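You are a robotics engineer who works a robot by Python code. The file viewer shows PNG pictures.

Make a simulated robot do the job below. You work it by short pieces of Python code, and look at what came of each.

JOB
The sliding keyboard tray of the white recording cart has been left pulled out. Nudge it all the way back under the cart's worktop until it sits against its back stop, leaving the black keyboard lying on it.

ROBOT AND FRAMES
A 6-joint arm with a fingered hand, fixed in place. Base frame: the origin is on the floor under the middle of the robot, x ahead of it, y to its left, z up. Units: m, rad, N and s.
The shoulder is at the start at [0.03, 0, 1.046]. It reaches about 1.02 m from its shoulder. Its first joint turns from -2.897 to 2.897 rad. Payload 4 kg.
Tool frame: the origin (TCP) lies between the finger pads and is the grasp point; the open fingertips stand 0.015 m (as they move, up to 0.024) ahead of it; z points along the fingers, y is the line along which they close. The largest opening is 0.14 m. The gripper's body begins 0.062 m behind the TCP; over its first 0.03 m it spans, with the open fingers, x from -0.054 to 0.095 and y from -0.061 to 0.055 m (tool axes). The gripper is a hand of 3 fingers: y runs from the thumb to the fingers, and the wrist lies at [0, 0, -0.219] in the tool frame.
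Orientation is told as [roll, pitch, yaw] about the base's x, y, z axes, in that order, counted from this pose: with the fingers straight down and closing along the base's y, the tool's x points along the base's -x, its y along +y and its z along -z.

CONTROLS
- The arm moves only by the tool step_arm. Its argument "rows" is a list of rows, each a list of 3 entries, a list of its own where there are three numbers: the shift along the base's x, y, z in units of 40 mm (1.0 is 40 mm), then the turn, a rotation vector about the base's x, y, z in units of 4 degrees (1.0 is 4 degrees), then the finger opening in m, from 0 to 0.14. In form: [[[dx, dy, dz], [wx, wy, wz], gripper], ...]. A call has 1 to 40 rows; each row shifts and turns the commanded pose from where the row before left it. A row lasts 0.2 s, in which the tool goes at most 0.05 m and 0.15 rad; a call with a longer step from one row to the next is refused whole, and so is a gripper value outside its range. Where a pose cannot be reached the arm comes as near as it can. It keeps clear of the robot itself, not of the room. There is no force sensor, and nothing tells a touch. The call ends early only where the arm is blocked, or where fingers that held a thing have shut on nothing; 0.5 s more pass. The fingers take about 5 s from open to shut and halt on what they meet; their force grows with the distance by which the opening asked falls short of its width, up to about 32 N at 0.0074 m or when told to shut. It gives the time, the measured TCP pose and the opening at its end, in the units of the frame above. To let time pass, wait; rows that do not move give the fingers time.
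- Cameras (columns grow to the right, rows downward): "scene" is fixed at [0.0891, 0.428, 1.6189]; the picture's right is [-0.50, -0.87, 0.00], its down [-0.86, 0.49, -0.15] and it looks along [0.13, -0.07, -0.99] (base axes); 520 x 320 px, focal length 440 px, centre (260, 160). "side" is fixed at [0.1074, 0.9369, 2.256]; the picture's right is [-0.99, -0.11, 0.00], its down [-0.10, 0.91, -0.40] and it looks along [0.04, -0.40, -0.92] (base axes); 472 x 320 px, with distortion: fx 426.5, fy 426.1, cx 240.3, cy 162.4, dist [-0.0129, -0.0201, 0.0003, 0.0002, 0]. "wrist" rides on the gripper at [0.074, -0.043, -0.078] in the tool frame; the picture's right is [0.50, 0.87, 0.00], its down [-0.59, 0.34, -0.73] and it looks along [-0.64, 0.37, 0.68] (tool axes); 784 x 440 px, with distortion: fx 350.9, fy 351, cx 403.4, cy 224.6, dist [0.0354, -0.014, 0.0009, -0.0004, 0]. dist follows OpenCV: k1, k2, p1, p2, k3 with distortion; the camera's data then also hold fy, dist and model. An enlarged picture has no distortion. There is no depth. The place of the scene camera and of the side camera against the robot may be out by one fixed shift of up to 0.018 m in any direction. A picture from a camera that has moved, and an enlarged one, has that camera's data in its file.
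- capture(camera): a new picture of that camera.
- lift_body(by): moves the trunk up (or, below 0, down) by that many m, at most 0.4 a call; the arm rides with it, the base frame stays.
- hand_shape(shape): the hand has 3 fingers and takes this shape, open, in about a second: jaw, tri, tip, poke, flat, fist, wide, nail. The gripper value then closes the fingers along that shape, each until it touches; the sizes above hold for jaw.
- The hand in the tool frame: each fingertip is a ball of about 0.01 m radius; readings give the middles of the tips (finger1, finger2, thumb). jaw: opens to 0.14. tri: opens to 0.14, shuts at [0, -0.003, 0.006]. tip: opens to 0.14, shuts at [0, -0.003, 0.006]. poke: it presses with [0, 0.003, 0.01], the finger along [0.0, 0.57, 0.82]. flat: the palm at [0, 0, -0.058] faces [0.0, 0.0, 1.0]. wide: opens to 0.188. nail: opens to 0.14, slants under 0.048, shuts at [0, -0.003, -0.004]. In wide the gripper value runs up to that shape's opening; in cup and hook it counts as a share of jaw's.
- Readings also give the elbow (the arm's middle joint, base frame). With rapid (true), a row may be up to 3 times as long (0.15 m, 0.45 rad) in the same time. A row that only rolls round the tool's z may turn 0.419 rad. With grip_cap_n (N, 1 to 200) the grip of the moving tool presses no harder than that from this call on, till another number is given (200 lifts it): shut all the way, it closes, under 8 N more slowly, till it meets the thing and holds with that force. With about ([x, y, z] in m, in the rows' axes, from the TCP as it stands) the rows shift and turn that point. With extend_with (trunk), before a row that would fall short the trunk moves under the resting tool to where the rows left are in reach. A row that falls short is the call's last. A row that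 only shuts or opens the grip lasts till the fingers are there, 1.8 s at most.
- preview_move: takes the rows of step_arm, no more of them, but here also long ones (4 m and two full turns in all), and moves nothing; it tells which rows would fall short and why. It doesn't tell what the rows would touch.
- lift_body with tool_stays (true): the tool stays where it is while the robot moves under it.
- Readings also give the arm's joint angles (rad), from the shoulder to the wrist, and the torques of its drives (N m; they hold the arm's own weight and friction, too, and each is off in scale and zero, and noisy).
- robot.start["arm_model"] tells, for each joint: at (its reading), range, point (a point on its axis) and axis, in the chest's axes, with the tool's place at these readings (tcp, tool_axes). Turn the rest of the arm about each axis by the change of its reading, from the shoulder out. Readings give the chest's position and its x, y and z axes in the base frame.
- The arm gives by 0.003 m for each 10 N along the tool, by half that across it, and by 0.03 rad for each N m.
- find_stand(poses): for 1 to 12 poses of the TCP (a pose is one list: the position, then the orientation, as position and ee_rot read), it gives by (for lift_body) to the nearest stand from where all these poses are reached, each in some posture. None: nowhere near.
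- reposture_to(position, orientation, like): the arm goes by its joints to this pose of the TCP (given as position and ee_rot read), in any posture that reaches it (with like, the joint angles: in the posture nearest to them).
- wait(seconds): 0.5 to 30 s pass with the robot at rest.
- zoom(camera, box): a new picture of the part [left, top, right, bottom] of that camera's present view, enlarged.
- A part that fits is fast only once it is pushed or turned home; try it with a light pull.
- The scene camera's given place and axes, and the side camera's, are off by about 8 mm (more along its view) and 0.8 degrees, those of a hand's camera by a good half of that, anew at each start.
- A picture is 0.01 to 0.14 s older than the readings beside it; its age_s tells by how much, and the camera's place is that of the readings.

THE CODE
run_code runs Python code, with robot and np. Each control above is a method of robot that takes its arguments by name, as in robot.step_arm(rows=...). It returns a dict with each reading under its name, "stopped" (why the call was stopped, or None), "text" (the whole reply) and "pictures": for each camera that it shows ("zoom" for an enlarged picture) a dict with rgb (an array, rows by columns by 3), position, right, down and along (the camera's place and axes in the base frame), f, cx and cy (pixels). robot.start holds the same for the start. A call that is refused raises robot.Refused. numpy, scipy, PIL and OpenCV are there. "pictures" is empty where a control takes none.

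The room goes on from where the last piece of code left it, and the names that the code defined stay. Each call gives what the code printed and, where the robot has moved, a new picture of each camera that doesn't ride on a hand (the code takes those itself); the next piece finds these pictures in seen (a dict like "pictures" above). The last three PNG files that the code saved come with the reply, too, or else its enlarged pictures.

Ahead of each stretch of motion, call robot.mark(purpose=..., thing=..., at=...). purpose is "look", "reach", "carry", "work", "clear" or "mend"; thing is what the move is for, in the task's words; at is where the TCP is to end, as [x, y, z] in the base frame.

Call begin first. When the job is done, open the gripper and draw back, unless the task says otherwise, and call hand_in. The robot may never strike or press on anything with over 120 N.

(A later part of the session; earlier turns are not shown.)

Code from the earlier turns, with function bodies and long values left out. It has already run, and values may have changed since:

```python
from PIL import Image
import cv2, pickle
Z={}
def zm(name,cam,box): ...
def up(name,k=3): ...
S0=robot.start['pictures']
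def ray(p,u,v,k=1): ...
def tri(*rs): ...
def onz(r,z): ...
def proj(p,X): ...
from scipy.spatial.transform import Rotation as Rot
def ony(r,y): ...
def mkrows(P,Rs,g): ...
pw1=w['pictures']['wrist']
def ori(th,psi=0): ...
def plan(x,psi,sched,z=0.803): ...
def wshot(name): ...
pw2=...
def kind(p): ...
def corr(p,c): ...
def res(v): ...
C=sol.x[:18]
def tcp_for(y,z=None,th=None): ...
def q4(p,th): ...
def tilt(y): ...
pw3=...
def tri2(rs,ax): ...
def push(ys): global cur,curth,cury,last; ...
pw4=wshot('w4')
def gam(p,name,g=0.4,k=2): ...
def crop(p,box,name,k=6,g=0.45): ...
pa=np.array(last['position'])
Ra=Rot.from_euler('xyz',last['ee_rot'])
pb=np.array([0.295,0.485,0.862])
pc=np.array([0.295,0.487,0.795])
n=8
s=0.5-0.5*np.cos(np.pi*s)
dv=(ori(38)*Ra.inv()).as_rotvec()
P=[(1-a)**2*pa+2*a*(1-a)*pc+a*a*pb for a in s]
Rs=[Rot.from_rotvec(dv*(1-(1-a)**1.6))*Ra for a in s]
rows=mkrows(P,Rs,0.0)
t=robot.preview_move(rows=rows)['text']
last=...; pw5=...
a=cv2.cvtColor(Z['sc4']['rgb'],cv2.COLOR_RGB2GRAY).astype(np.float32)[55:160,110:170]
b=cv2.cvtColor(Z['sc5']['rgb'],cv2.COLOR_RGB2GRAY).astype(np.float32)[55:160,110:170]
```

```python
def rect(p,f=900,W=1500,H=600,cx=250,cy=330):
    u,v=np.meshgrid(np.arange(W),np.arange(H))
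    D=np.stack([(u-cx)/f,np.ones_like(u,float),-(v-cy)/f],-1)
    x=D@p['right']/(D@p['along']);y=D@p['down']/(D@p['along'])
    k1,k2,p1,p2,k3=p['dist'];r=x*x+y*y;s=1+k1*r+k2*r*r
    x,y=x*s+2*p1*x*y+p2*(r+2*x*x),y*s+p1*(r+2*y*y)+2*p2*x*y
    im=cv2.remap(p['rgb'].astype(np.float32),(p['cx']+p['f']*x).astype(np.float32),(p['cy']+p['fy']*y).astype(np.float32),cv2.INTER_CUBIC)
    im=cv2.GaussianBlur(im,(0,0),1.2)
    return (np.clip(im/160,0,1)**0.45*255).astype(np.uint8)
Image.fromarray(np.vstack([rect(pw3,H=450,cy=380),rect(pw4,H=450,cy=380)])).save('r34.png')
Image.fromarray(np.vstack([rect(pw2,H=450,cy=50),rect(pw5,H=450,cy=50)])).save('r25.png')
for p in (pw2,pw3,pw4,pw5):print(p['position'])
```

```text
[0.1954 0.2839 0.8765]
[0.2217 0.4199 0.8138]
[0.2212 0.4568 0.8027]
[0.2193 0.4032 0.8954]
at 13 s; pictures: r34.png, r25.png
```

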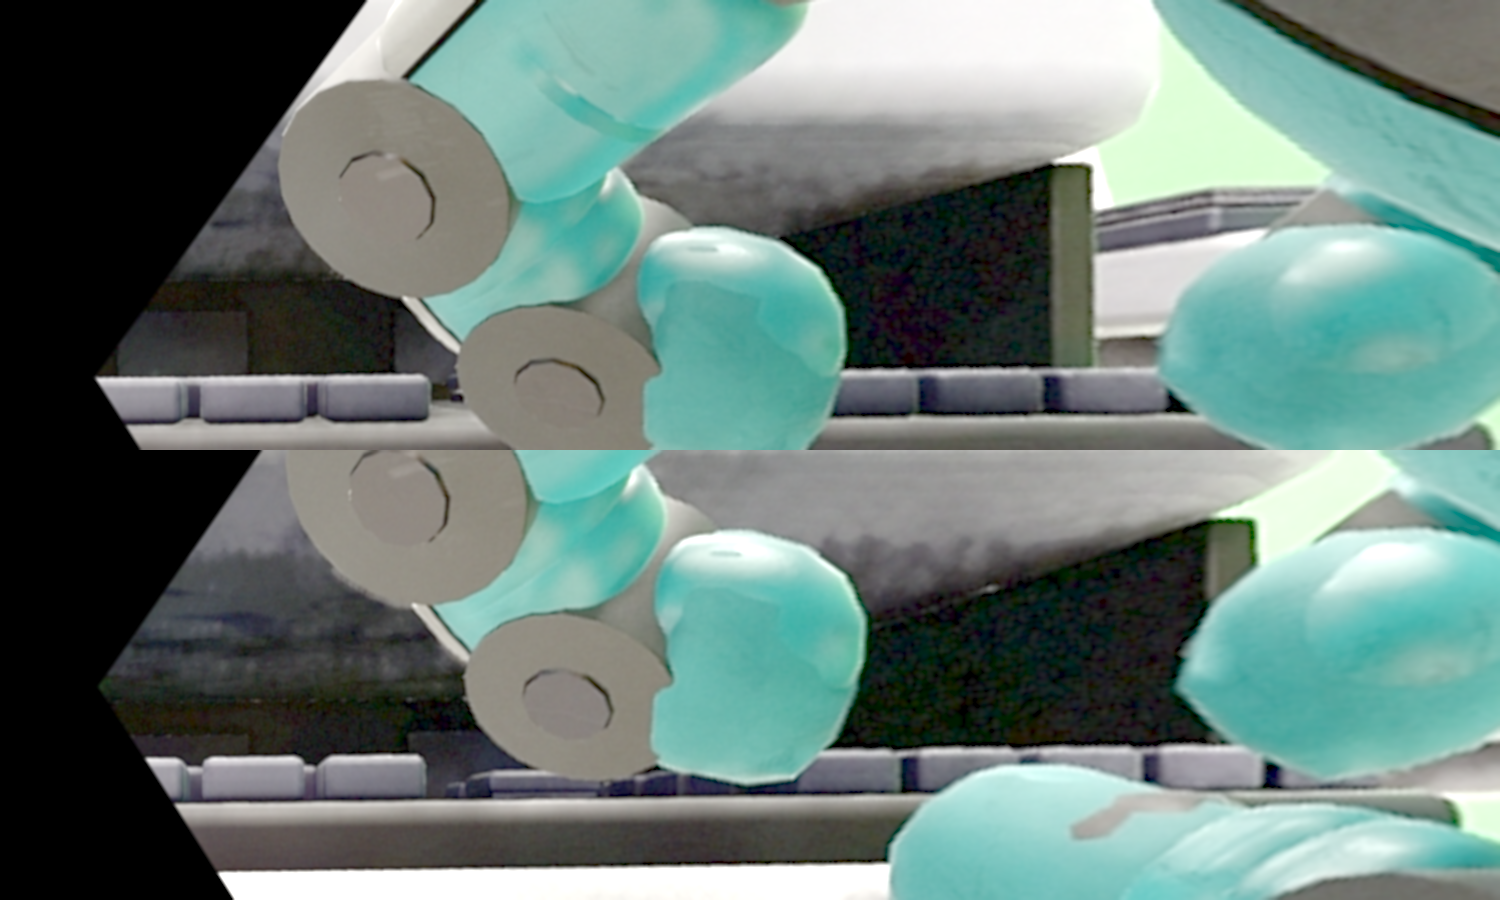

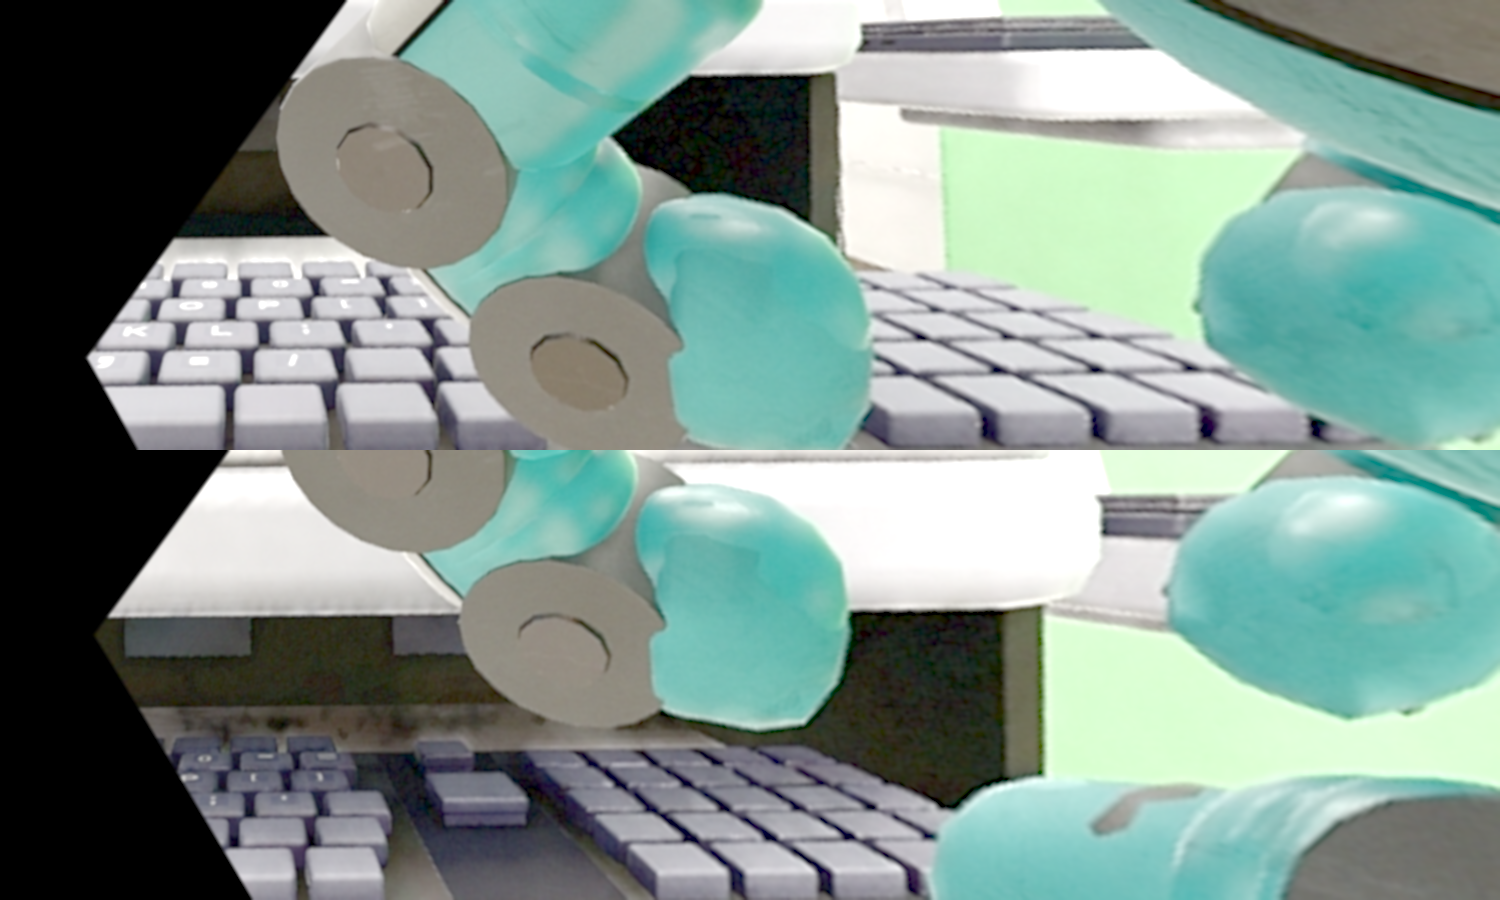

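```python
robot.mark(purpose='clear',thing='keyboard tray',at=list(map(float,last['position'])))
last=robot.hand_shape(shape='jaw');print(last['text'])
zm('sc6','scene',[40,60,300,220]);up('sc6',2)
b=cv2.cvtColor(Z['sc6']['rgb'],cv2.COLOR_RGB2GRAY).astype(np.float32)[55:160,100:150]
a=cv2.cvtColor(Z['sc4']['rgb'],cv2.COLOR_RGB2GRAY).astype(np.float32)[55:160,100:150]
print('tray shift since the stop, px',cv2.phaseCorrelate(a,b))
```

```text
time_s: 14.2
position: [0.2948, 0.4867, 0.861]
ee_rot: [0.668, -0.003, 0.001]
width: 0.1385
shape: jaw
fingertips: [[0.0671, 0.0392, 0.0063], [-0.0671, 0.039, 0.0061], [0.0003, -0.0779, 0.007]]
joint angles: [-0.925, 0.482, 0.0, 2.611, 0.443, 1.052, -0.768]
joint torques: [0.1, -23.62, -0.02, -9.58, 0.57, -0.44, -0.38]
elbow: [0.131, 0.1371, 1.3263]
trunk travel left (down, up): [0.0, 0.59]
chest position: [0.0018, 0.0002, 1.0012]
chest axes: [[1.0, 0.0, -0.0001], [0.0, 1.0, -0.0002], [0.0001, 0.0002, 1.0]]
sc6 (320, 520, 3) {'position': array([0.0891, 0.428 , 1.6189]), 'right': array([-0.4996, -0.8662,  0.    ]), 'down': array([-0.8568,  0.4942, -0.1472]), 'along': array([ 0.1275, -0.0735, -0.9891]), 'f': 879.2, 'cx': 440.0, 'cy': 200.0, 'age_s': 0.058}
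tray shift since the stop, px ((-0.018632272605138667, -0.017593771285191906), 0.9881163164421364)
at 14 s; pictures: scene, side, sc6.png
```

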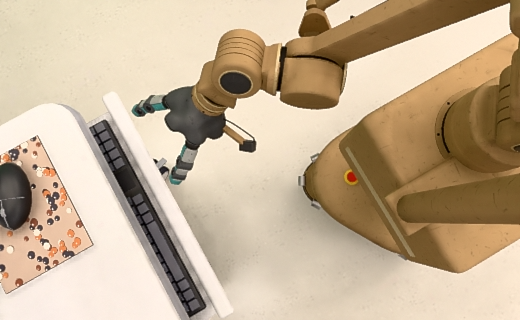

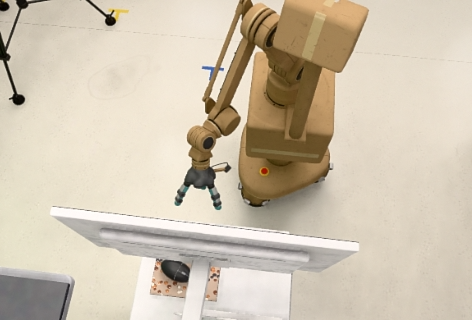

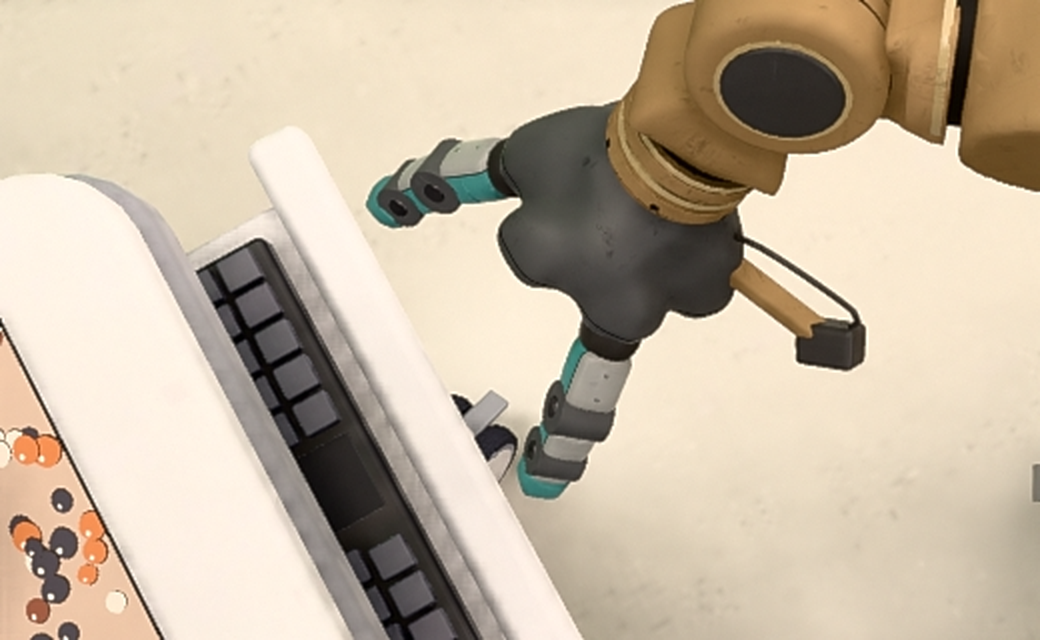

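Request:
hand_in()

```text
Handed in.
```

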